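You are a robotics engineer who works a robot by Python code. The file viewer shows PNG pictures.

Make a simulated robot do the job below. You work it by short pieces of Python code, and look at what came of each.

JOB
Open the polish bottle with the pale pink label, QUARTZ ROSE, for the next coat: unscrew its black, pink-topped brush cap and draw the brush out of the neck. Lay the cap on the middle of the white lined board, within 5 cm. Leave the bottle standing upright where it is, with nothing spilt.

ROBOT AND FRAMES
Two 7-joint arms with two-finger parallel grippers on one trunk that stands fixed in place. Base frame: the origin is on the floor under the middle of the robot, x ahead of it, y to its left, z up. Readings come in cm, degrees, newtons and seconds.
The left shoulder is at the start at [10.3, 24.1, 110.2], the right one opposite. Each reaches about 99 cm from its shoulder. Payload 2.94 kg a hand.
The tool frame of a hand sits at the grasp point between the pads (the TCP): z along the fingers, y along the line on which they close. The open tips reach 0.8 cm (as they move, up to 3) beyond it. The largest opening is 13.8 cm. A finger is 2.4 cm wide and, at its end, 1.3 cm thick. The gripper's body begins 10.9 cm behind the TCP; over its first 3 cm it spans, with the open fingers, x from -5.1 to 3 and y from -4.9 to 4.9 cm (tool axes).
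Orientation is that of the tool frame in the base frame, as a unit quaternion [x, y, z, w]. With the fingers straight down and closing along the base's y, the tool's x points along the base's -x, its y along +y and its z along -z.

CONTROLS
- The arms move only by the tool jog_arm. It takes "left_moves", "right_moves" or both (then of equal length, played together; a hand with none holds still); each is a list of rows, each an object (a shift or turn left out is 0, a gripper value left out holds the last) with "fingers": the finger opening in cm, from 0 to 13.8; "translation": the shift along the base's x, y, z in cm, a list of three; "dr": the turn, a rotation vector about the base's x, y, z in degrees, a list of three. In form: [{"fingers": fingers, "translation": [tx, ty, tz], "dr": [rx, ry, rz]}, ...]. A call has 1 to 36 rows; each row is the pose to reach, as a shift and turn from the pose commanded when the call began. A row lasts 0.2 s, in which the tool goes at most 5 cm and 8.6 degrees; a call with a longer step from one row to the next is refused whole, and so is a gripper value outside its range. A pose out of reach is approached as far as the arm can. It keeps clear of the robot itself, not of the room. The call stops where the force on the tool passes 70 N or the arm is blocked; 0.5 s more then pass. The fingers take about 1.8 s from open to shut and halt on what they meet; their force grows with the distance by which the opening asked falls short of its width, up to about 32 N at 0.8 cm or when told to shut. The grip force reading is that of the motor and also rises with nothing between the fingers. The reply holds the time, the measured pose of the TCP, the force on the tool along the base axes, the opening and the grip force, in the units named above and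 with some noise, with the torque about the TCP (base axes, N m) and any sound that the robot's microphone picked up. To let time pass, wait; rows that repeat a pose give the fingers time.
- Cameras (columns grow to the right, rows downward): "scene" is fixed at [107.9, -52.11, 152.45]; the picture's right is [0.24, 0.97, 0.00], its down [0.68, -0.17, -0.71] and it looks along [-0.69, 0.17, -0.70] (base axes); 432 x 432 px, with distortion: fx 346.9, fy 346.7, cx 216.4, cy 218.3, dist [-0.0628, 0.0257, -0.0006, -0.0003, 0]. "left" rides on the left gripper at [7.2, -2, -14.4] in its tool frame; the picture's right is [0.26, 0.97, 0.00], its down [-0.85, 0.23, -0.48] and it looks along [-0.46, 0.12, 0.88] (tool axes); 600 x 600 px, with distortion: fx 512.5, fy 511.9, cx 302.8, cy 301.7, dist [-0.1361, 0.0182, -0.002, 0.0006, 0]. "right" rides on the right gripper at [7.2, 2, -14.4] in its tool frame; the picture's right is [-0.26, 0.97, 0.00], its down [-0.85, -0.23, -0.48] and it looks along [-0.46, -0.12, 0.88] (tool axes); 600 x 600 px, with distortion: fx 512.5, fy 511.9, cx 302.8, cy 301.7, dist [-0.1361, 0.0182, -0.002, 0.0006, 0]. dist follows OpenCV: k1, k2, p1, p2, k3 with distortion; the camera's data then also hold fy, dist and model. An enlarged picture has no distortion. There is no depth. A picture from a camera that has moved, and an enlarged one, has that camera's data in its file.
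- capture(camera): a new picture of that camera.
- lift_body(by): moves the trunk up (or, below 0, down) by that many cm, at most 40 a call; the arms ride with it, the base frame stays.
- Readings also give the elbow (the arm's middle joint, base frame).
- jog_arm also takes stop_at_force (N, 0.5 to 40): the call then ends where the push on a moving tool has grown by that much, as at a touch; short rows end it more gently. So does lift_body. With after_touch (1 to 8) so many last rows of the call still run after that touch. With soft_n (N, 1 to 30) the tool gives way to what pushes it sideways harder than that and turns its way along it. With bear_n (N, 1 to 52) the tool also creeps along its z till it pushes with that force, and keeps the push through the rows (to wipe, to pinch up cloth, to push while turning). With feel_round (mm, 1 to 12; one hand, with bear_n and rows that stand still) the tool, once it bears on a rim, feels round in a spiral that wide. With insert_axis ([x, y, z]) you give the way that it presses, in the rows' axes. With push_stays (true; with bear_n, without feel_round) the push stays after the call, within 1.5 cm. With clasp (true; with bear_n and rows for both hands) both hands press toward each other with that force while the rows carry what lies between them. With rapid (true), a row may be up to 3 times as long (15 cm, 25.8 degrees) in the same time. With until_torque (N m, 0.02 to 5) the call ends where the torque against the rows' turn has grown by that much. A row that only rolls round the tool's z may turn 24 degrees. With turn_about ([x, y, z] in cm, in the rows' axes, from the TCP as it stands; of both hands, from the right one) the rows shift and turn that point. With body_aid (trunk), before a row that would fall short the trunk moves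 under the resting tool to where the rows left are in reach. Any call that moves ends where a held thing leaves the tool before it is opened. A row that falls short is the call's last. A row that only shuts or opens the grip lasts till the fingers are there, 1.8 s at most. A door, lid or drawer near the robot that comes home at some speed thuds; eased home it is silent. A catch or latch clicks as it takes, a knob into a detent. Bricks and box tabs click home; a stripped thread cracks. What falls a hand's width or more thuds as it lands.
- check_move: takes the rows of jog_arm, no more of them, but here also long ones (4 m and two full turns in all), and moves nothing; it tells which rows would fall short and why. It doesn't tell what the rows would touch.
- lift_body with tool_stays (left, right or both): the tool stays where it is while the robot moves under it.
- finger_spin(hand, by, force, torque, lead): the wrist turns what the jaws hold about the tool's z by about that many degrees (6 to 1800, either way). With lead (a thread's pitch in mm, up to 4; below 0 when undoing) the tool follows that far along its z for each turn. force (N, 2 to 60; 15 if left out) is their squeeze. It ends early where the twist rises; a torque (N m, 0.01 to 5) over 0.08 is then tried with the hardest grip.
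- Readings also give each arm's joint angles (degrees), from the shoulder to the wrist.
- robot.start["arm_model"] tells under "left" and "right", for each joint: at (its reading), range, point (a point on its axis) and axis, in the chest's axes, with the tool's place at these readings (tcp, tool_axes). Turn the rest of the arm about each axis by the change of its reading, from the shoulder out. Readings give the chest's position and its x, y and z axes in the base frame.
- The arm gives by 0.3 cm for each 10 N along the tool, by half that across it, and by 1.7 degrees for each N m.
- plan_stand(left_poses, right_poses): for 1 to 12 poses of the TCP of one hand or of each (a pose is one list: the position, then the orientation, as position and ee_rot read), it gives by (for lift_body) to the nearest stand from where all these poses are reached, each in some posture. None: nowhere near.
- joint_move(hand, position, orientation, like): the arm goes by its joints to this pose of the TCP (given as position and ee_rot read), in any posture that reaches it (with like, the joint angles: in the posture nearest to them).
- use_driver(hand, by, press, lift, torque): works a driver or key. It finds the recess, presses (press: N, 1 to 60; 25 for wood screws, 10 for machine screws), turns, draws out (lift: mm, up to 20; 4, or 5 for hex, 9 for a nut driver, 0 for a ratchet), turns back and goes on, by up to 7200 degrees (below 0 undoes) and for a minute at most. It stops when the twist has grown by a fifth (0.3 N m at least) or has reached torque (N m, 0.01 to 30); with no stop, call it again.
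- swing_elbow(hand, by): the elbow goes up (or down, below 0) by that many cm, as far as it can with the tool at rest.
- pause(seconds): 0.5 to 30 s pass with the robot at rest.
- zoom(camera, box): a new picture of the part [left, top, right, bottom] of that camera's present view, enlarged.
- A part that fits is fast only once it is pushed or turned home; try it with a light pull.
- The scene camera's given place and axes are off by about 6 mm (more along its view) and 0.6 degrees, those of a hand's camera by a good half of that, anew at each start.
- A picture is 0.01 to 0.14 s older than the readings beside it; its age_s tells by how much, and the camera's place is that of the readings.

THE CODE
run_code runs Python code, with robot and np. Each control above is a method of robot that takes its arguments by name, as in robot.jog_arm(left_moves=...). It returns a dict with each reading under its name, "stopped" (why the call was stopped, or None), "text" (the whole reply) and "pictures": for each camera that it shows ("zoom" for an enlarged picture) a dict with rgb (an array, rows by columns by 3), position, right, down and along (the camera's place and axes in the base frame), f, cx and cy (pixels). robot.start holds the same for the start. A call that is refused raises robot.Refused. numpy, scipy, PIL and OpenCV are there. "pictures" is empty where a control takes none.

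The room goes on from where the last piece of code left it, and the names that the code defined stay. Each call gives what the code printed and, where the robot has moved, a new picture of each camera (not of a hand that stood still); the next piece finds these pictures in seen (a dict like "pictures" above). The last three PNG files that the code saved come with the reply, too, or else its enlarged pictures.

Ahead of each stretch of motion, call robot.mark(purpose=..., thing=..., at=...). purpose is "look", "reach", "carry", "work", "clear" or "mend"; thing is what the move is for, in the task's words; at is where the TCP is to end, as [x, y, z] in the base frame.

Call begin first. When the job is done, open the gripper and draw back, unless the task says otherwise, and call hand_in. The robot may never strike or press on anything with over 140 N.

Request:
begin()

```text
The code runs in /workdir/runs/start0.
clock: 0.0
left_position: [56.83, -3.03, 104.79]
left_ee_rot: [-0.001, 1.0, 0.0, -0.001]
left_ft_force: [-0.3, -0.2, 0.0]
left_torque: [0.0, 0.02, 0.01]
left_finger_gap: 13.79
left_grasp_force: 0.1
left_joint angles: [101.5, 31.8, -47.7, 97.1, 100.0, -115.2, 90.1]
left_elbow: [47.33, 28.15, 115.39]
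right_position: [36.87, -43.45, 104.2]
right_ee_rot: [-0.001, 1.0, 0.0, 0.0]
right_ft_force: [-0.8, 0.7, -0.1]
right_torque: [-0.02, -0.02, -0.02]
right_finger_gap: 13.82
right_grasp_force: 0.0
right_joint angles: [47.6, 137.2, -21.5, 132.6, 135.8, -80.7, 28.2]
right_elbow: [2.38, -51.74, 133.21]
trunk travel left (down, up): [-25.4, 48.0]
chest position: [5.83, -0.02, 108.29]
chest axes: [[0.9869, 0.0, -0.1613], [0.0, 1.0, 0.0003], [0.1613, -0.0003, 0.9869]]
at 0 s; pictures: scene, right, left
```

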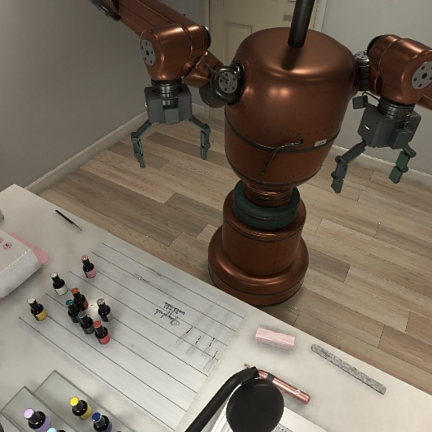

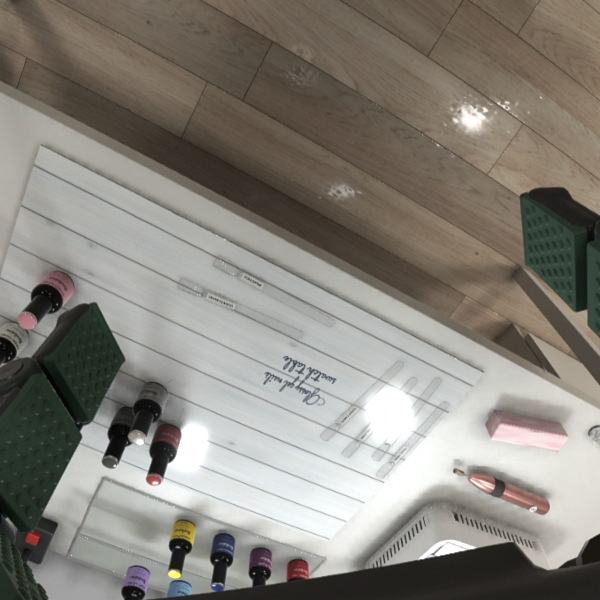

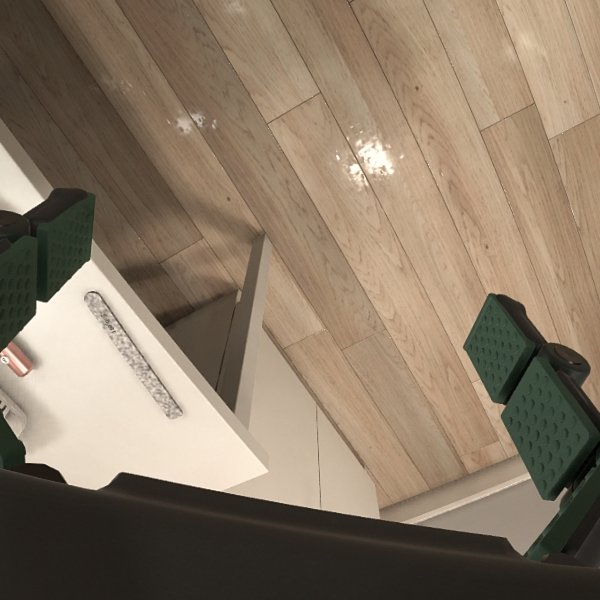

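```python
from PIL import Image
import cv2
print(robot.start.keys())
for k,p in robot.start['pictures'].items():
    print(k,{a:b for a,b in p.items() if a!='rgb'})
print(robot.start['arm_model'])
z1=robot.zoom(camera='scene',box=[10,235,140,365])
z2=robot.zoom(camera='right',box=[0,250,120,370])
z3=robot.zoom(camera='scene',box=[0,160,272,432])
for z in (z1,z2,z3):
    print({a:(b if a!='rgb' else b.shape) for a,b in z['pictures']['zoom'].items()})
```

```text
dict_keys(['stopped', 'text', 'clock', 'left_position', 'left_ee_rot', 'left_ft_force', 'left_torque', 'left_finger_gap', 'left_grasp_force', 'left_joint angles', 'left_elbow', 'right_position', 'right_ee_rot', 'right_ft_force', 'right_torque', 'right_finger_gap', 'right_grasp_force', 'right_joint angles', 'right_elbow', 'trunk travel left (down, up)', 'chest position', 'chest axes', 'pictures', 'arm_model'])
scene {'position': array([107.9 , -52.11, 152.45]), 'right': array([0.2376, 0.9714, 0.    ]), 'down': array([ 0.6803, -0.1664, -0.7138]), 'along': array([-0.6934,  0.1696, -0.7003]), 'f': 346.9, 'cx': 216.4, 'cy': 218.3, 'fy': 346.7, 'dist': array([-0.0628,  0.0257, -0.0006, -0.0003,  0.    ]), 'model': 'radial', 'age_s': 0.058}
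right {'position': array([ 29.81, -41.49, 118.67]), 'right': array([ 0.2602,  0.9656, -0.0016]), 'down': array([ 0.8499, -0.2282,  0.4748]), 'along': array([ 0.4582, -0.1249, -0.88  ]), 'f': 512.5, 'cx': 302.8, 'cy': 301.7, 'fy': 511.9, 'dist': array([-0.1361,  0.0182, -0.002 ,  0.0006,  0.    ]), 'model': 'radial', 'age_s': 0.044}
left {'position': array([ 49.63,  -4.92, 119.23]), 'right': array([-0.2632,  0.9647,  0.0018]), 'down': array([0.8492, 0.2308, 0.4751]), 'along': array([ 0.4579,  0.1265, -0.88  ]), 'f': 512.5, 'cx': 302.8, 'cy': 301.7, 'fy': 511.9, 'dist': array([-0.1361,  0.0182, -0.002 ,  0.0006,  0.    ]), 'model': 'radial', 'age_s': 0.03}
{'left': {'at': [101.54, 31.76, -47.66, 97.06, 100.0, -115.17, 90.13], 'range': [[-66.0, 170.0], [-23.0, 147.0], [-147.0, 147.0], [2.0, 144.0], [-164.0, 164.0], [-115.0, 115.0], [-172.0, 172.0]], 'point': [[1.96, 17.53, 0.01], [4.1, 24.15, 2.51], [14.75, 26.2, 5.42], [39.75, 28.18, 13.67], [41.98, 18.4, 19.3], [46.81, -2.88, 30.21], [47.7, -2.88, 24.78]], 'axis': [[0.0001, -0.9554, -0.2952], [-0.2004, -0.2893, 0.936], [-0.9482, -0.1831, -0.2596], [0.3141, -0.419, -0.8519], [0.0696, 0.9051, -0.4194], [-0.987, 0.0014, -0.1608], [-0.1608, -0.0001, 0.987]], 'slides': [False, False, False, False, False, False, False], 'tcp': [50.94, -2.88, 4.85], 'tool_axes': [[-0.987, -0.0009, -0.1608], [-0.0009, 1.0, 0.0], [0.1608, 0.0001, -0.987]]}, 'right': {'at': [47.55, 137.22, -21.49, 132.63, 135.83, -80.7, 28.19], 'range': [[-66.0, 170.0], [-23.0, 147.0], [-147.0, 147.0], [2.0, 144.0], [-164.0, 164.0], [-115.0, 115.0], [-172.0, 172.0]], 'point': [[1.96, -17.46, 0.02], [3.57, -24.65, 0.7], [-0.58, -32.81, 7.2], [-7.53, -51.98, 23.96], [3.24, -48.59, 26.18], [27.08, -43.41, 26.22], [27.96, -43.41, 20.79]], 'axis': [[-0.0001, -0.9553, 0.2958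], [-0.6747, -0.2182, -0.7051], [-0.3695, -0.7271, 0.5786], [-0.3474, 0.6856, 0.6397], [0.8844, 0.4664, -0.0196], [0.4664, -0.8812, 0.0765], [0.1611, -0.0004, -0.9869]], 'slides': [False, False, False, False, False, False, False], 'tcp': [31.22, -43.42, 0.86], 'tool_axes': [[-0.9869, -0.0003, -0.1611], [-0.0003, 1.0, -0.0005], [0.1611, -0.0004, -0.9869]]}}
{'position': array([107.9 , -52.11, 152.45]), 'right': array([0.2376, 0.9714, 0.    ]), 'down': array([ 0.6803, -0.1664, -0.7138]), 'along': array([-0.6934,  0.1696, -0.7003]), 'f': 1106.0, 'cx': 676.2, 'cy': -51.6, 'age_s': 0.058, 'rgb': (432, 432, 3)}
{'position': array([ 29.81, -41.49, 118.67]), 'right': array([ 0.2602,  0.9656, -0.0016]), 'down': array([ 0.8499, -0.2282,  0.4748]), 'along': array([ 0.4582, -0.1249, -0.88  ]), 'f': 2295.3, 'cx': 1434.2, 'cy': 258.2, 'age_s': 0.044, 'rgb': (600, 600, 3)}
{'position': array([107.9 , -52.11, 152.45]), 'right': array([0.2376, 0.9714, 0.    ]), 'down': array([ 0.6803, -0.1664, -0.7138]), 'along': array([-0.6934,  0.1696, -0.7003]), 'f': 533.0, 'cx': 344.3, 'cy': 91.3, 'age_s': 0.058, 'rgb': (432, 432, 3)}
at 0 s; pictures: 002_zoom.png, 003_zoom.png, 004_zoom.png
```

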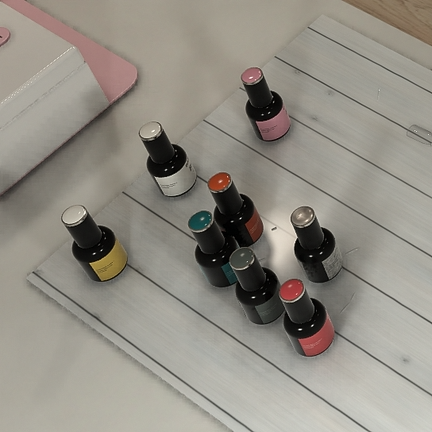

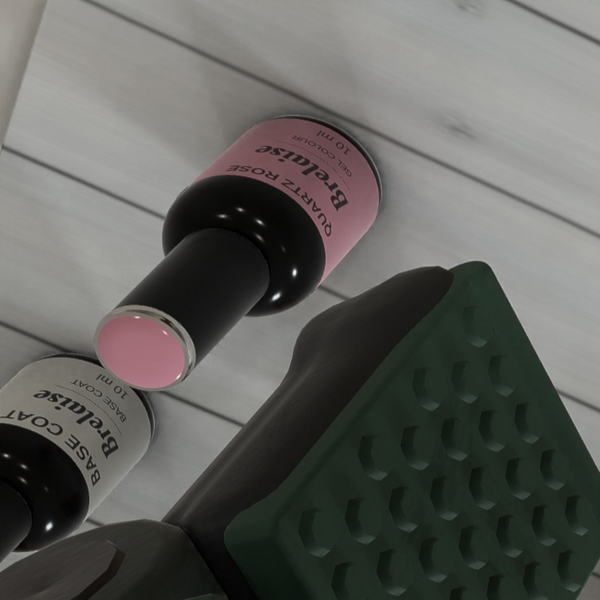

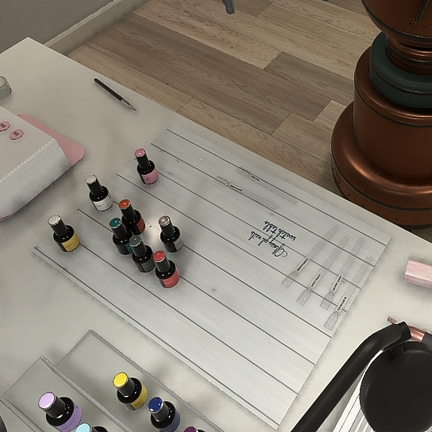

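```python
from scipy.spatial.transform import Rotation as R
np.set_printoptions(precision=2,suppress=True)
P0=robot.start['pictures']
def ray(p,u,v):
    if 'dist' in p:
        K=np.array([[p['f'],0,p['cx']],[0,p.get('fy',p['f']),p['cy']],[0,0,1]])
        x,y=cv2.undistortPointsIter(np.array([[[u,v]]],float),K,np.array(p['dist']),None,None,(3,100,1e-9))[0,0]
    else:
        x,y=(u-p['cx'])/p['f'],(v-p['cy'])/p['f']
    d=x*np.array(p['right'])+y*np.array(p['down'])+np.array(p['along'])
    return np.array(p['position'],float),d/np.linalg.norm(d)
def tri(*rs):
    A=np.zeros((3,3));b=np.zeros(3)
    for o,d in rs:
        M=np.eye(3)-np.outer(d,d);A+=M;b+=M@o
    X=np.linalg.solve(A,b)
    return X,[float(np.linalg.norm(np.cross(X-o,d)).round(2)) for o,d in rs]
def onz(r,z):
    o,d=r;return o+d*(z-o[2])/d[2]
def proj(p,X):
    d=np.array(X,float)-p['position'];c=np.array([d@p['right'],d@p['down'],d@p['along']])
    x,y=c[0]/c[2],c[1]/c[2]
    if 'dist' in p:
        k1,k2,p1,p2,k3=p['dist'];r2=x*x+y*y;s=1+k1*r2+k2*r2*r2
        x,y=x*s+2*p1*x*y+p2*(r2+2*x*x),y*s+p1*(r2+2*y*y)+2*p2*x*y
    return np.array([p['cx']+p['f']*x,p['cy']+p.get('fy',p['f'])*y])
Z1,Z2,Z3=[z['pictures']['zoom'] for z in (z1,z2,z3)]
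print('pink top',tri(ray(Z1,252,75),ray(Z2,143,349)))
print('red top',tri(ray(Z1,291,289),ray(P0['right'],154,481)))
print('silver top',tri(ray(Z1,302,215),ray(P0['right'],137,438)))
print('grey top',tri(ray(Z1,242,258),ray(P0['right'],110,462)))
print('corner A',tri(ray(Z1,323,14),ray(P0['right'],41,145)))
print('corner B',tri(ray(Z3,392,233),ray(P0['right'],485,372)))
print('corner C',tri(ray(Z3,276,429),ray(P0['right'],326,558)))
z4=robot.zoom(camera='scene',box=[62,240,114,292])
z5=robot.zoom(camera='right',box=[0,100,500,600])
z6=robot.zoom(camera='scene',box=[160,260,332,432])
```

```text
pink top (array([ 44.57, -71.48,  81.72]), [0.75, 0.75])
red top (array([ 65.18, -68.  ,  82.37]), [0.88, 0.88])
silver top (array([ 59.27, -67.27,  82.19]), [0.91, 0.91])
grey top (array([ 61.79, -71.49,  82.14]), [0.81, 0.81])
corner A (array([ 31.53, -67.19,  73.98]), [0.88, 0.88])
corner B (array([ 65.25, -32.49,  75.46]), [1.23, 1.23])
corner C (array([ 89.03, -55.21,  77.62]), [0.83, 0.83])
at 0 s; pictures: 005_zoom.png, 006_zoom.png, 007_zoom.png
```

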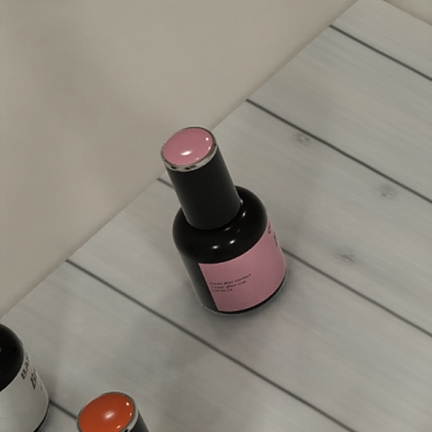

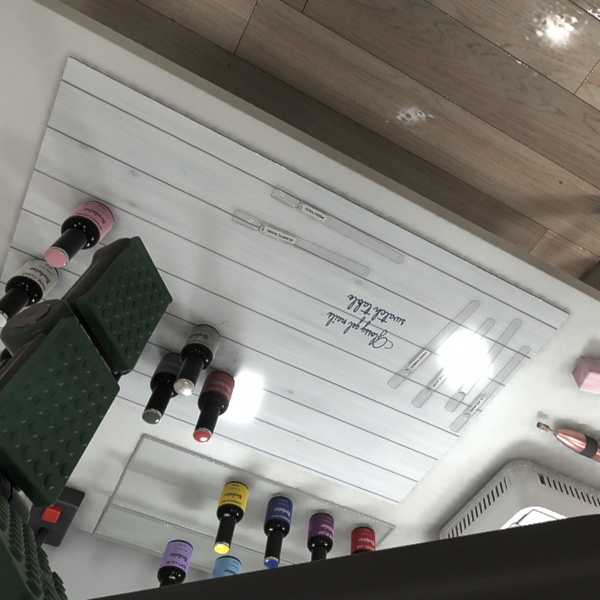

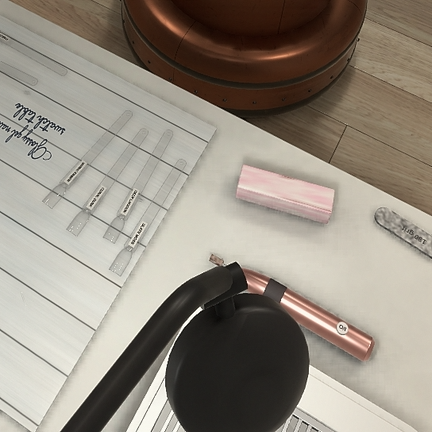

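```python
def ori(az,tilt,flip=False):
    # tool z leans from straight down by 'tilt' toward azimuth az; camera (tool +x) on top unless flip
    a=np.radians(az);t=np.radians(tilt)
    z=np.array([np.sin(t)*np.cos(a),np.sin(t)*np.sin(a),-np.cos(t)])
    x=np.array([np.cos(t)*np.cos(a),np.cos(t)*np.sin(a),np.sin(t)])
    if flip:x=-x
    return R.from_matrix(np.c_[x,np.cross(z,x),z])
def pose(p,r): return [float(v) for v in list(p)+list(r.as_quat())]
for pos in ([44.6,-71.5,77.5],[47,-62,77.5],[50,-55,77.5],[54,-50,77.5],[58,-46,77.5]):
    for az,tilt in ((-72,85),(-72,70),(-65,60),(-60,45),(-45,65),(-30,65)):
        r=robot.plan_stand(left_poses=[pose(pos,ori(az,tilt))])
        print(pos,az,tilt,r['text'][:200])
```

```text
[44.6, -71.5, 77.5] -72 85 by: None
[44.6, -71.5, 77.5] -72 70 by: None
[44.6, -71.5, 77.5] -65 60 by: None
[44.6, -71.5, 77.5] -60 45 by: None
[44.6, -71.5, 77.5] -45 65 by: None
[44.6, -71.5, 77.5] -30 65 by: None
[47, -62, 77.5] -72 85 by: None
[47, -62, 77.5] -72 70 by: None
[47, -62, 77.5] -65 60 by: None
[47, -62, 77.5] -60 45 by: None
[47, -62, 77.5] -45 65 by: None
[47, -62, 77.5] -30 65 by: None
[50, -55, 77.5] -72 85 by: -10.0
[50, -55, 77.5] -72 70 by: -10.0
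[50, -55, 77.5] -65 60 by: 0.0
[50, -55, 77.5] -60 45 by: None
[50, -55, 77.5] -45 65 by: -20.0
[50, -55, 77.5] -30 65 by: None
[54, -50, 77.5] -72 85 by: -20.0
[54, -50, 77.5] -72 70 by: -20.0
[54, -50, 77.5] -65 60 by: -20.0
[54, -50, 77.5] -60 45 by: 0.0
[54, -50, 77.5] -45 65 by: -20.0
[54, -50, 77.5] -30 65 by: -20.0
[58, -46, 77.5] -72 85 by: -20.0
[58, -46, 77.5] -72 70 by: -20.0
[58, -46, 77.5] -65 60 by: -20.0
[58, -46, 77.5] -60 45 by: -20.0
[58, -46, 77.5] -45 65 by: -20.0
[58, -46, 77.5] -30 65 by: -20.0
at 0 s; pictures: scene
```

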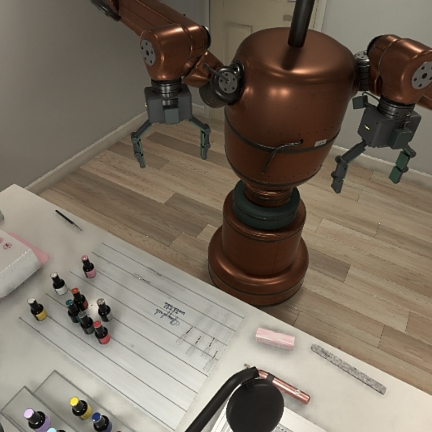

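```python
Z4,Z5,Z6=[z['pictures']['zoom'] for z in (z4,z5,z6)]
def Z(cam,box): return robot.zoom(camera=cam,box=[int(b) for b in box])['pictures']['zoom']
Z7=Z('scene',[110,50,235,175])
Z8=Z('scene',[305,70,432,197])
Z9=Z('right',[160,200,360,400])
```

```text
at 0 s; pictures: 039_zoom.png, 040_zoom.png, 041_zoom.png
```

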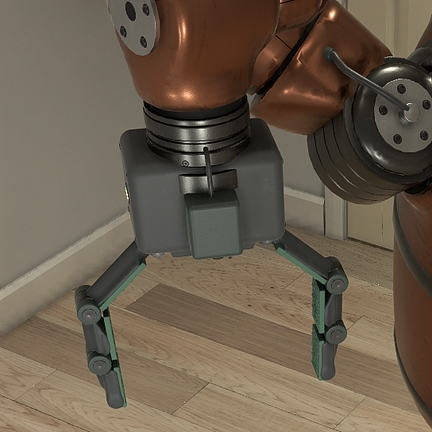

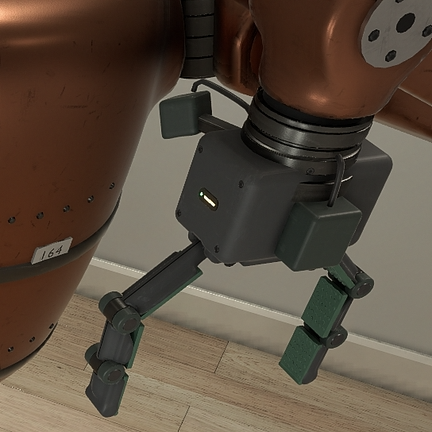

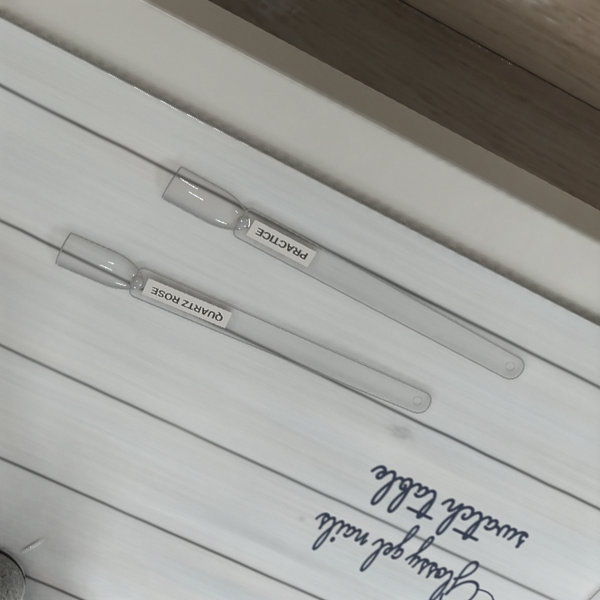

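```python
def projN(p,X):
    d=X-p['position'];cz=d@p['along'];x=d@p['right']/cz;y=d@p['down']/cz
    bad=(cz<=0)|(x*x+y*y>1.2)
    if 'dist' in p:
        k1,k2,p1,p2,k3=p['dist'];r2=x*x+y*y;s=1+k1*r2+k2*r2*r2
        x,y=x*s+2*p1*x*y+p2*(r2+2*x*x),y*s+p1*(r2+2*y*y)+2*p2*x*y
    u=p['cx']+p['f']*x;v=p['cy']+p.get('fy',p['f'])*y
    return np.where(bad,-9,u),np.where(bad,-9,v)
def ortho(p,z,name,x0=20,x1=100,y0=-100,y1=-20,s=11):
    xs=x1-np.arange((x1-x0)*s)/s;ys=y1-np.arange((y1-y0)*s)/s
    Xg,Yg=np.meshgrid(xs,ys,indexing='ij')
    u,v=projN(p,np.stack([Xg,Yg,np.full_like(Xg,z)],-1))
    im=cv2.remap(np.ascontiguousarray(p['rgb']),u.astype('f4'),v.astype('f4'),cv2.INTER_CUBIC)
    for x in range(x0,x1+1,10):
        r=int((x1-x)*s);cv2.line(im,(0,r),(im.shape[1],r),(0,120,255),1);cv2.putText(im,f'x{x}',(2,r-2),0,.45,(255,0,0),1)
    for y in range(y0,y1+1,10):
        c=int((y1-y)*s);cv2.line(im,(c,0),(c,im.shape[0]),(0,120,255),1);cv2.putText(im,f'y{y}',(c+2,12),0,.45,(255,0,0),1)
    Image.fromarray(im).save(name)
ortho(P0['scene'],75,'o1.png');ortho(P0['right'],75,'o2.png')
```

```text
at 0 s; pictures: o1.png, o2.png
```

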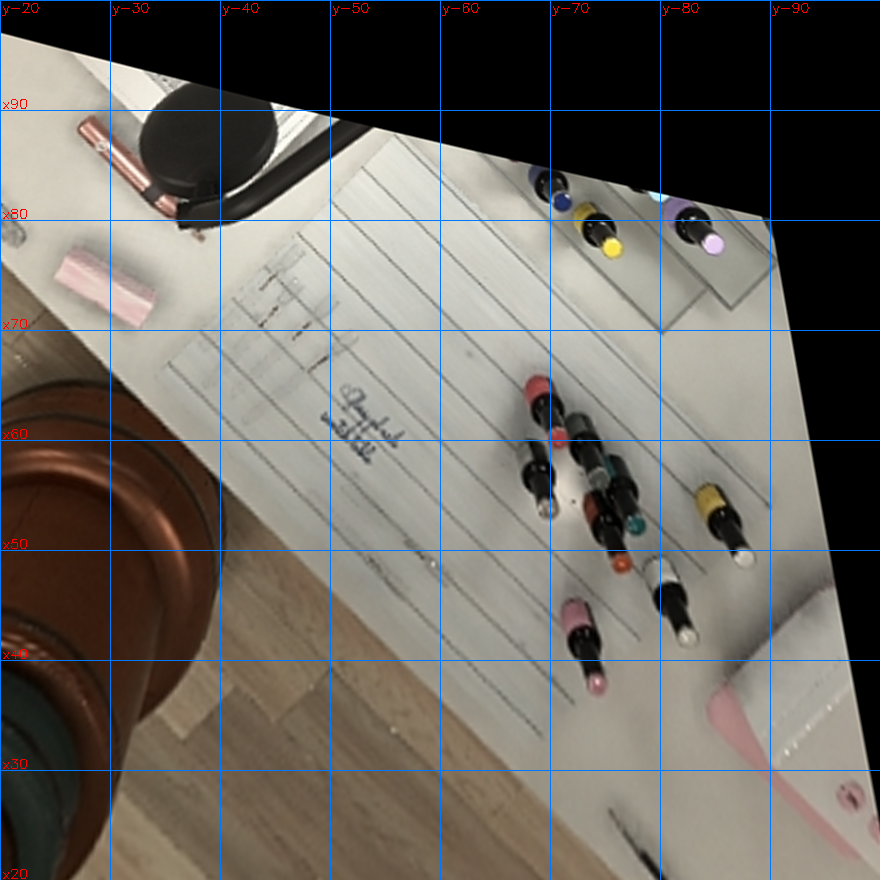

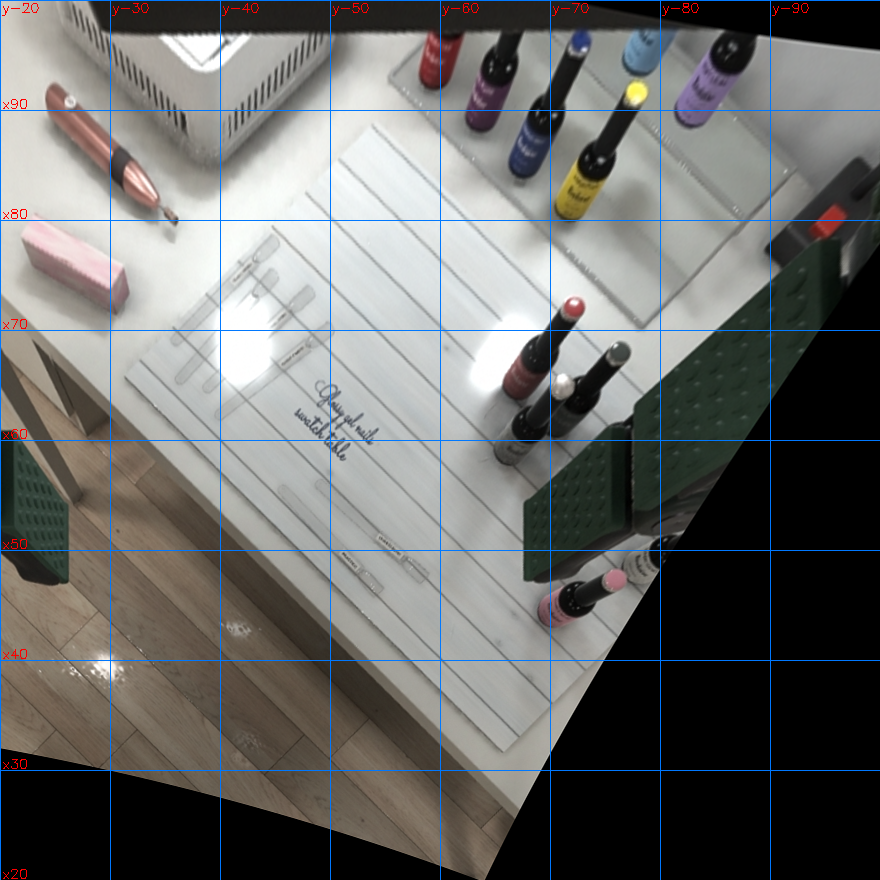

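```python
import time
t0=time.time()
for W in ([59.3,-45.5],[59,-43.5],[60,-48]):
    for az,tilt in ((-80,65),(-70,65),(-60,65),(-50,65),(-70,55),(-60,55),(-50,55)):
        r_=ori(az,tilt);p=np.array(W+[77.2])-1.6*r_.apply([0,0,1])
        r=robot.plan_stand(left_poses=[pose(p,r_)])
        r2=robot.plan_stand(left_poses=[pose(p,ori(az,tilt,True))])
        print(W,az,tilt,r['text'][:100],'flip',r2['text'][:100])
print(time.time()-t0)
pL=np.array(robot.start['left_position']);rL=R.from_quat(robot.start['left_ee_rot'])
r_=ori(-65,65);p=np.array([59.3,-45.5,77.2])-1.6*r_.apply([0,0,1])
c=robot.check_move(left_moves=[{'translation':list(p-pL),'dr':list((r_*rL.inv()).as_rotvec(degrees=True))}])
print(c)
```

```text
[59.3, -45.5] -80 65 by: -20.0 flip by: -20.0
[59.3, -45.5] -70 65 by: -20.0 flip by: -20.0
[59.3, -45.5] -60 65 by: -10.0 flip by: -10.0
[59.3, -45.5] -50 65 by: -20.0 flip by: -20.0
[59.3, -45.5] -70 55 by: -20.0 flip by: -20.0
[59.3, -45.5] -60 55 by: -20.0 flip by: -20.0
[59.3, -45.5] -50 55 by: -20.0 flip by: -20.0
[59, -43.5] -80 65 by: -20.0 flip by: -20.0
[59, -43.5] -70 65 by: -10.0 flip by: -10.0
[59, -43.5] -60 65 by: -10.0 flip by: -10.0
[59, -43.5] -50 65 by: -10.0 flip by: -10.0
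[59, -43.5] -70 55 by: -20.0 flip by: -20.0
[59, -43.5] -60 55 by: -10.0 flip by: -10.0
[59, -43.5] -50 55 by: -10.0 flip by: -10.0
[60, -48] -80 65 by: -20.0 flip by: -20.0
[60, -48] -70 65 by: -20.0 flip by: -20.0
[60, -48] -60 65 by: -20.0 flip by: -20.0
[60, -48] -50 65 by: -20.0 flip by: -20.0
[60, -48] -70 55 by: -20.0 flip by: -20.0
[60, -48] -60 55 by: -20.0 flip by: -20.0
[60, -48] -50 55 by: -20.0 flip by: -20.0
5.721606016159058
{'stopped': None, 'text': 'left hand would fall short: row 1 (row 1: joint 5, 7 at its end (1 is at the shoulder); short by 0.7 cm and 2.0 degrees; another posture of the arm reaches the last pose; with body_aid the robot looks for a place from which the rows are in reach)', 'left hand would fall short': 'row 1 (row 1: joint 5, 7 at its end (1 is at the shoulder); short by 0.7 cm and 2.0 degrees; another posture of the arm reaches the last pose; with body_aid the robot looks for a place from which the rows are in reach)', 'pictures': {}}
at 0 s; pictures: scene
```

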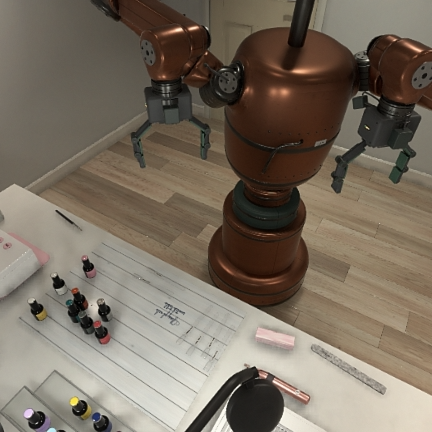

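```python
AM=robot.start['arm_model']
def fk(hand,q,st):
    m=AM[hand];Rr=R.identity();t=np.zeros(3);pts=[];axs=[]
    for i in range(7):
        a=np.array(m['axis'][i]);p=np.array(m['point'][i])
        pts.append(Rr.apply(p)+t);axs.append(Rr.apply(a))
        Ri=R.from_rotvec(a/np.linalg.norm(a)*np.radians(q[i]-m['at'][i]))
        t=t+Rr.apply(p-Ri.apply(p));Rr=Rr*Ri
    C=R.from_matrix(np.array(st['chest axes']).T);c=np.array(st['chest position'])
    return C.apply(Rr.apply(m['tcp'])+t)+c, C*Rr*R.from_matrix(np.array(m['tool_axes']).T), C.apply(pts)+c, C.apply(axs)
S=robot.start
for h in('left','right'):
    p,r,pts,_=fk(h,S[h+'_joint angles'],S);print(p,r.as_quat(),pts)
def row(p0,r0,p,r,f=None):
    d={'translation':[float(v) for v in np.array(p)-p0],'dr':[float(v) for v in (r*r0.inv()).as_rotvec(degrees=True)]}
    if f is not None:d['fingers']=float(f)
    return d
for W in ([59.3,-45.5],[59,-43.5]):
    for az,tilt in ((-80,70),(-70,70),(-60,70),(-50,70),(-70,60),(-60,60),(-50,60)):
        r_=ori(az,tilt,True);p=np.array(W+[77.2])-1.6*r_.apply([0,0,1])
        c=robot.check_move(left_moves=[row(pL,rL,p-8*r_.apply([0,0,1]),r_),row(pL,rL,p,r_)])
        print(W,az,tilt,c['text'][:260])
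```

```text
[ 56.89  -2.84 104.81] [-0.  1.  0. -0.] [[  7.77  17.51 107.99]
 [ 10.28  24.13 110.11]
 [ 21.26  26.19 111.26]
 [ 47.26  28.19 115.36]
 [ 50.38  18.4  120.54]
 [ 56.91  -2.89 130.5 ]
 [ 56.91  -2.88 125.  ]]
[ 36.81 -43.45 104.12] [-0.  1. -0.  0.] [[  7.77 -17.48 107.99]
 [  9.47 -24.67 108.4 ]
 [  6.42 -32.84 115.48]
 [  2.26 -52.02 133.12]
 [ 13.24 -48.63 133.59]
 [ 36.78 -43.45 129.81]
 [ 36.78 -43.44 124.31]]
[59.3, -45.5] -80 70 every row is in reach
[59.3, -45.5] -70 70 every row is in reach
[59.3, -45.5] -60 70 every row is in reach
[59.3, -45.5] -50 70 every row is in reach
[59.3, -45.5] -70 60 every row is in reach
[59.3, -45.5] -60 60 every row is in reach
[59.3, -45.5] -50 60 every row is in reach
[59, -43.5] -80 70 every row is in reach
[59, -43.5] -70 70 every row is in reach
[59, -43.5] -60 70 every row is in reach
[59, -43.5] -50 70 every row is in reach
[59, -43.5] -70 60 every row is in reach
[59, -43.5] -60 60 every row is in reach
[59, -43.5] -50 60 every row is in reach
at 0 s; pictures: scene
```

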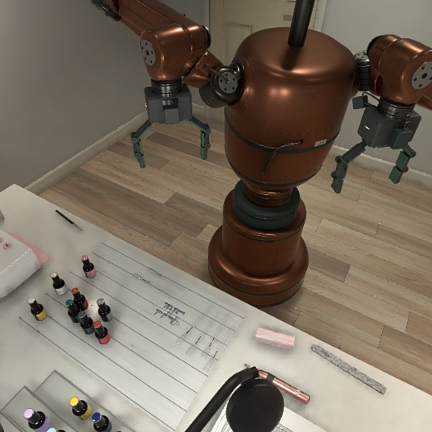

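```python
pR=np.array(S['right_position']);rR=R.from_quat(S['right_ee_rot'])
def down(psi): return ori(psi,0)
B=np.array([44.6,-71.5]);W=np.array([59.3,-45.5])
for psi0 in (180,220):
  for psi2 in (250,300):
    for az in (20,0,-20,-40):
        rl=ori(az,71);pl=np.array([60.5,-60,77])-3.3*rl.apply([0,0,1])
        seq=[([*B,92],down(psi0)),([*B,83],down(psi0)),([*W,83],down(psi0)),([*W,83],down(psi2)),([*W,90],down(psi2)),(pl+[0,0,5],rl),(pl,rl)]
        c=robot.check_move(right_moves=[row(pR,rR,p,r) for p,r in seq])
        print(psi0,psi2,az,c['text'][:260])
```

```text
180 250 20 every row is in reach
180 250 0 every row is in reach
180 250 -20 every row is in reach
180 250 -40 every row is in reach
180 300 20 every row is in reach
180 300 0 every row is in reach
180 300 -20 every row is in reach
180 300 -40 every row is in reach
220 250 20 every row is in reach
220 250 0 every row is in reach
220 250 -20 every row is in reach
220 250 -40 every row is in reach
220 300 20 every row is in reach
220 300 0 every row is in reach
220 300 -20 every row is in reach
220 300 -40 every row is in reach
at 0 s; pictures: scene
```

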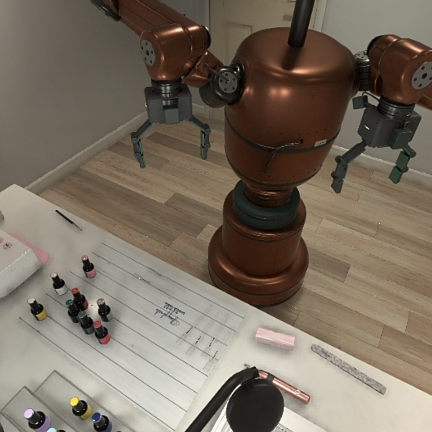

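```python
FR0=[Z('right',[15,290,155,430]),Z('right',[470,180,600,310])]
FL0=[Z('left',[0,175,130,305]),Z('left',[440,280,570,410])]
Image.fromarray(np.hstack([p['rgb'] for p in FR0])).save('a.png')
Image.fromarray(np.hstack([p['rgb'] for p in FL0])).save('b.png')
# sharp tiles of the present views for later matching
TR0=[Z('right',[x,y,x+200,y+200]) for x,y in((0,120),(150,180),(250,300),(90,350))]
Image.fromarray(np.vstack([np.hstack([p['rgb'] for p in TR0[:2]]),np.hstack([p['rgb'] for p in TR0[2:]])])).save('c.png')
```

```text
at 0 s; pictures: a.png, b.png, c.png
```

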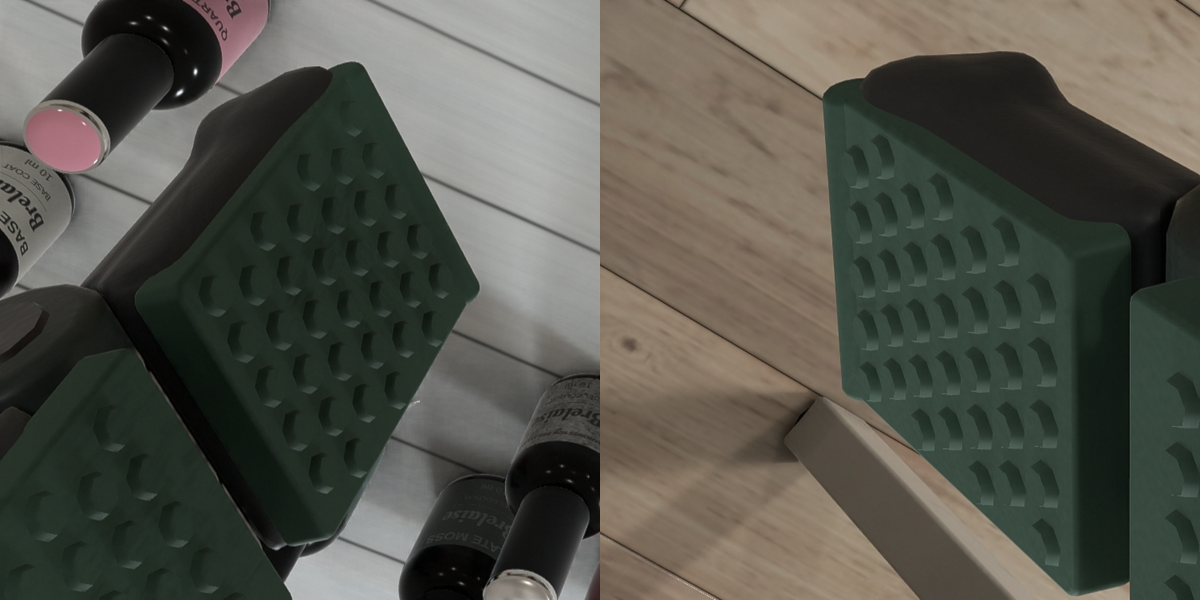

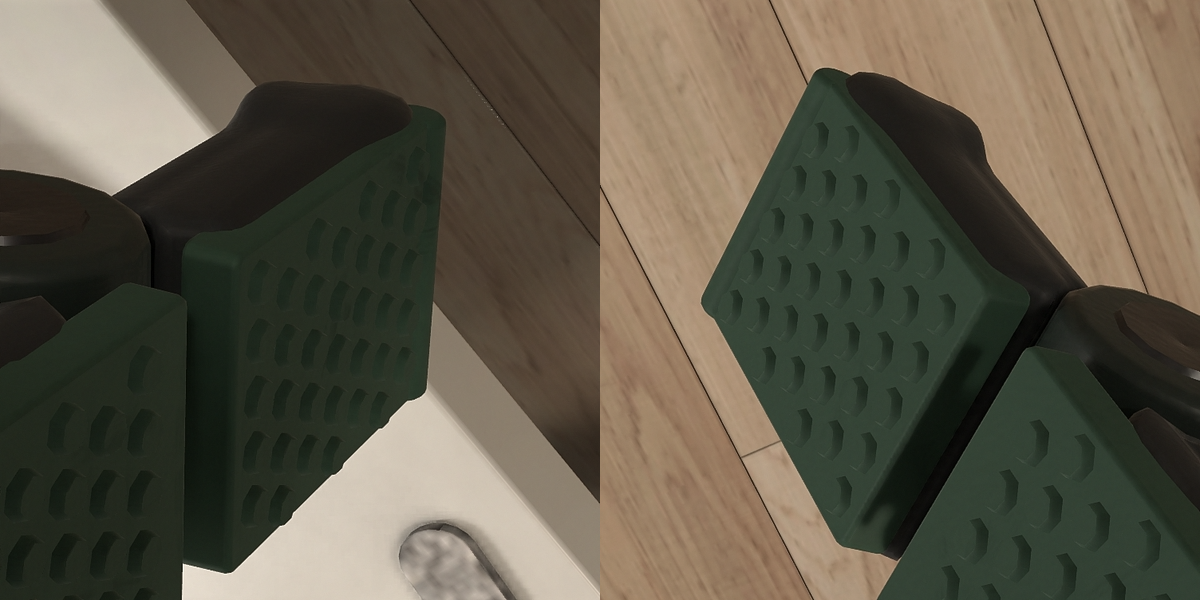

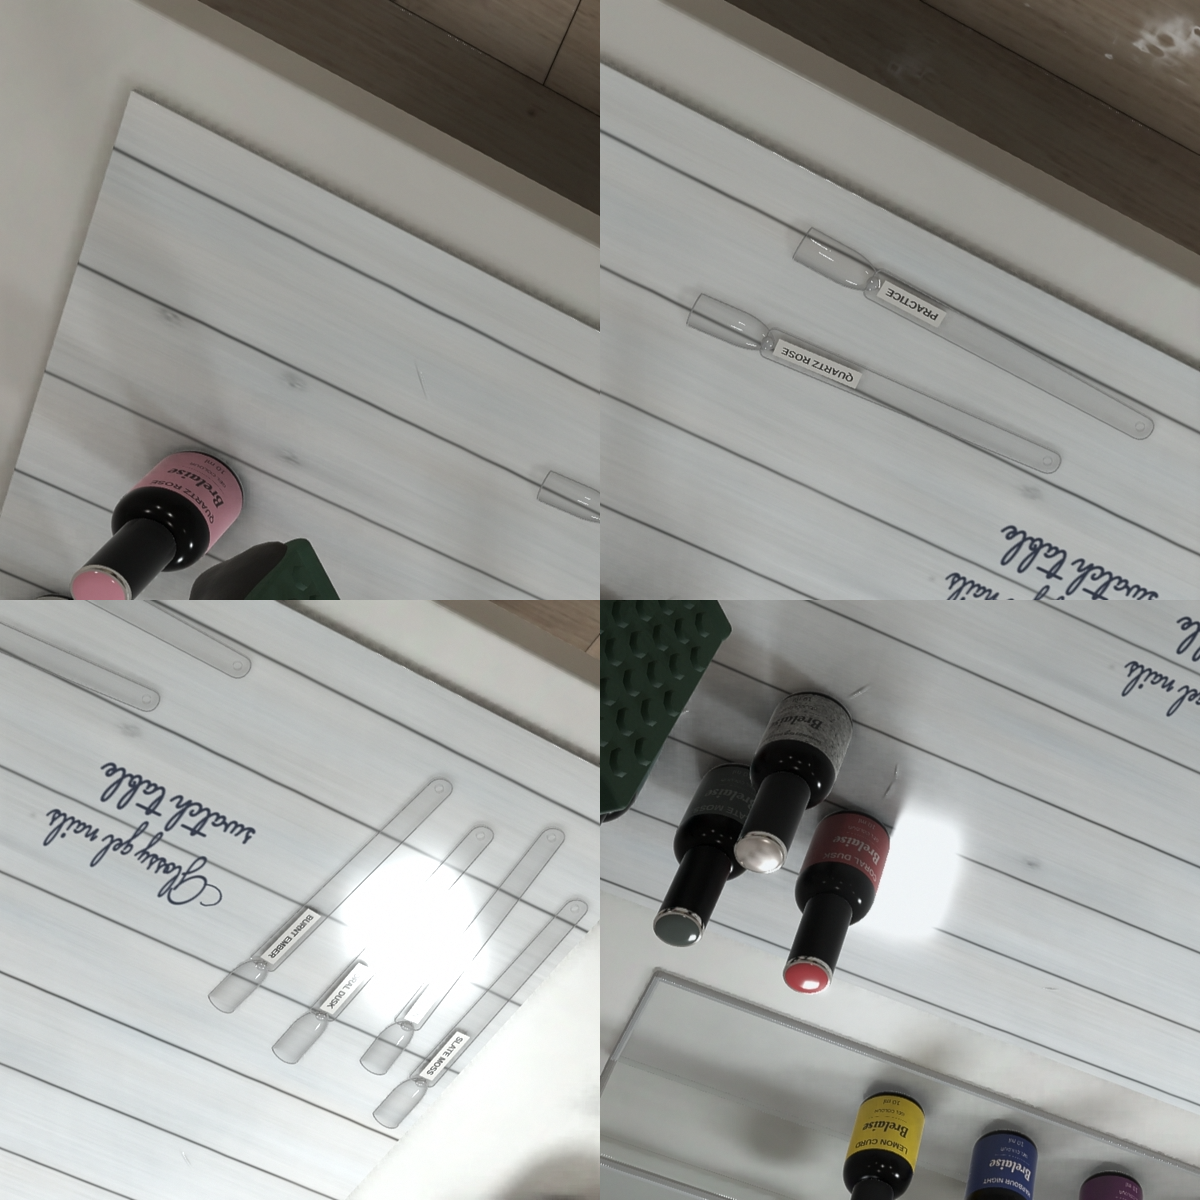

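```python
from scipy.spatial.transform import Slerp
from scipy.interpolate import PchipInterpolator
cmd={'left':[pL.copy(),rL],'right':[pR.copy(),rR]}
last=S
def dense(hand,wps,N=400):
    # wps: list of (pos,rot); smooth curve from the commanded pose through them
    ps=[cmd[hand][0]]+[np.array(w[0],float) for w in wps];rs=[cmd[hand][1]]+[w[1] for w in wps]
    seg=[max(np.linalg.norm(ps[i+1]-ps[i])/4,np.degrees((rs[i+1]*rs[i].inv()).magnitude())/8,1e-3) for i in range(len(wps))]
    s=np.r_[0,np.cumsum(seg)];u=np.linspace(0,s[-1],N)
    return PchipInterpolator(s,np.array(ps))(u),Slerp(s,R.concatenate(rs))(np.clip(u,0,s[-1]))
def ease(n):
    k=min(3,max(1,n//3));v=np.minimum(1,np.minimum(np.arange(1,n+1),np.arange(n,0,-1))/(k+.5));return np.cumsum(v)/v.sum()
def mkrows(hand,wps,f=None,v=4.0,w=8.2,n=None,fat=0):
    P,Q=dense(hand,wps)
    c=np.r_[0,np.cumsum(np.maximum(np.linalg.norm(np.diff(P,axis=0),axis=1)/v,np.degrees((Q[1:]*Q[:-1].inv()).magnitude())/w)+1e-9)]
    if n is None:
        n=1
        while np.diff(np.r_[0,ease(n)]).max()*c[-1]>1:n+=1
    t=np.clip(ease(n)*c[-1],0,c[-1]);sl=Slerp(c,Q)(t)
    pp=np.c_[[np.interp(t,c,P[:,i]) for i in range(3)]].T
    return [row(*cmd[hand],pp[i],sl[i],f if i>=fat*n else None) for i in range(n)]
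def show(r,hands=('left','right')):
    print('t',r.get('clock'),'stopped',r['stopped'],'chest',r.get('chest position'))
    for h in hands:
        if h+'_position' in r:print(h,r[h+'_position'],r[h+'_ee_rot'],'F',r[h+'_ft_force'],'T',r[h+'_torque'],'gap',r[h+'_finger_gap'],'grip',r[h+'_grasp_force'],'q',r[h+'_joint angles'])
    for k in r:
        if k not in S:print(k,':',r[k])
def play(rows,**kw):
    global last
    r=robot.jog_arm(**{h+'_moves':m for h,m in rows.items()},**kw)
    for h,m in rows.items():
        if r['stopped']: cmd[h]=[np.array(r[h+'_position'],float),R.from_quat(r[h+'_ee_rot'])]
        else: cmd[h]=[cmd[h][0]+np.array(m[-1].get('translation',[0,0,0])),R.from_rotvec(m[-1].get('dr',[0,0,0]),degrees=True)*cmd[h][1]]
    last=r;show(r);return r
rows=mkrows('right',[([44.6,-71.0,89.0],down(180))],f=4.5)
print(len(rows),robot.check_move(right_moves=rows)['text'])
robot.mark(purpose='reach',thing='brush cap of the QUARTZ ROSE bottle',at=[44.6,-71.0,83.0])
r1=play({'right':rows})
print(r1['pictures'].keys())
```

```text
11 every row is in reach
t 3.5 stopped None chest [5.83, -0.04, 108.31]
left [56.87, -3.07, 104.76] [-0.001, 1.0, 0.001, -0.001] F [-0.1, -1.0, 0.8] T [0.0, 0.03, -0.02] gap 13.79 grip 0.0 q [101.5, 31.7, -47.7, 97.0, 99.9, -115.1, 90.1]
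right [44.47, -71.01, 88.97] [0.0, 1.0, -0.002, 0.001] F [0.7, -0.9, -0.1] T [-0.01, 0.0, 0.02] gap 4.52 grip 0.0 q [40.5, 114.9, -47.1, 94.3, 113.1, -74.6, -3.4]
right joints allow a turn about the tool's z of : [170.0, -170.0]
dict_keys([])
at 3 s; pictures: scene, right
```

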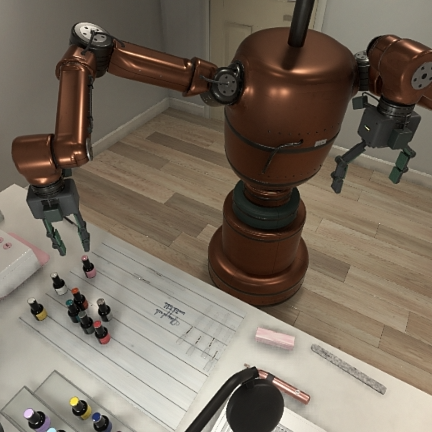

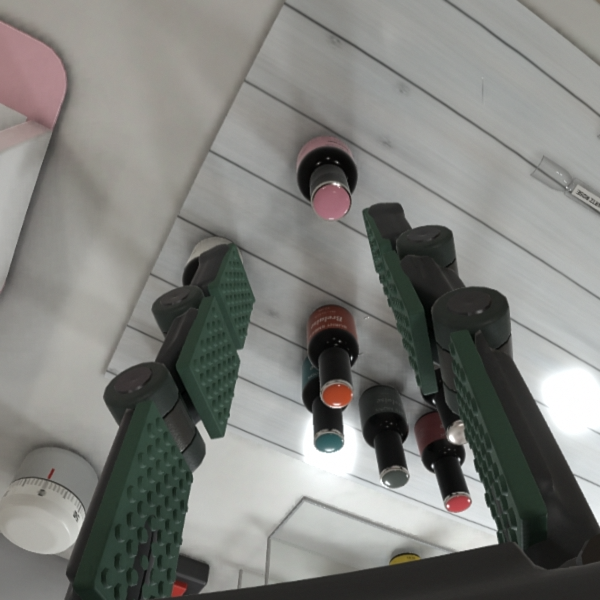

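```python
P1=dict(seen)
A1=Z('right',[270,120,390,240]);A2=Z('right',[170,0,600,430]);A3=Z('right',[190,170,420,400]);A4=Z('scene',[30,205,115,290])
Image.fromarray(np.hstack([A1['rgb'],A3['rgb']])).save('a.png')
Image.fromarray(A2['rgb']).resize((1200,1200),Image.BICUBIC).save('b.png')
Image.fromarray(A4['rgb']).resize((864,864),Image.BICUBIC).save('c.png')
```

```text
at 3 s; pictures: a.png, b.png, c.png
```

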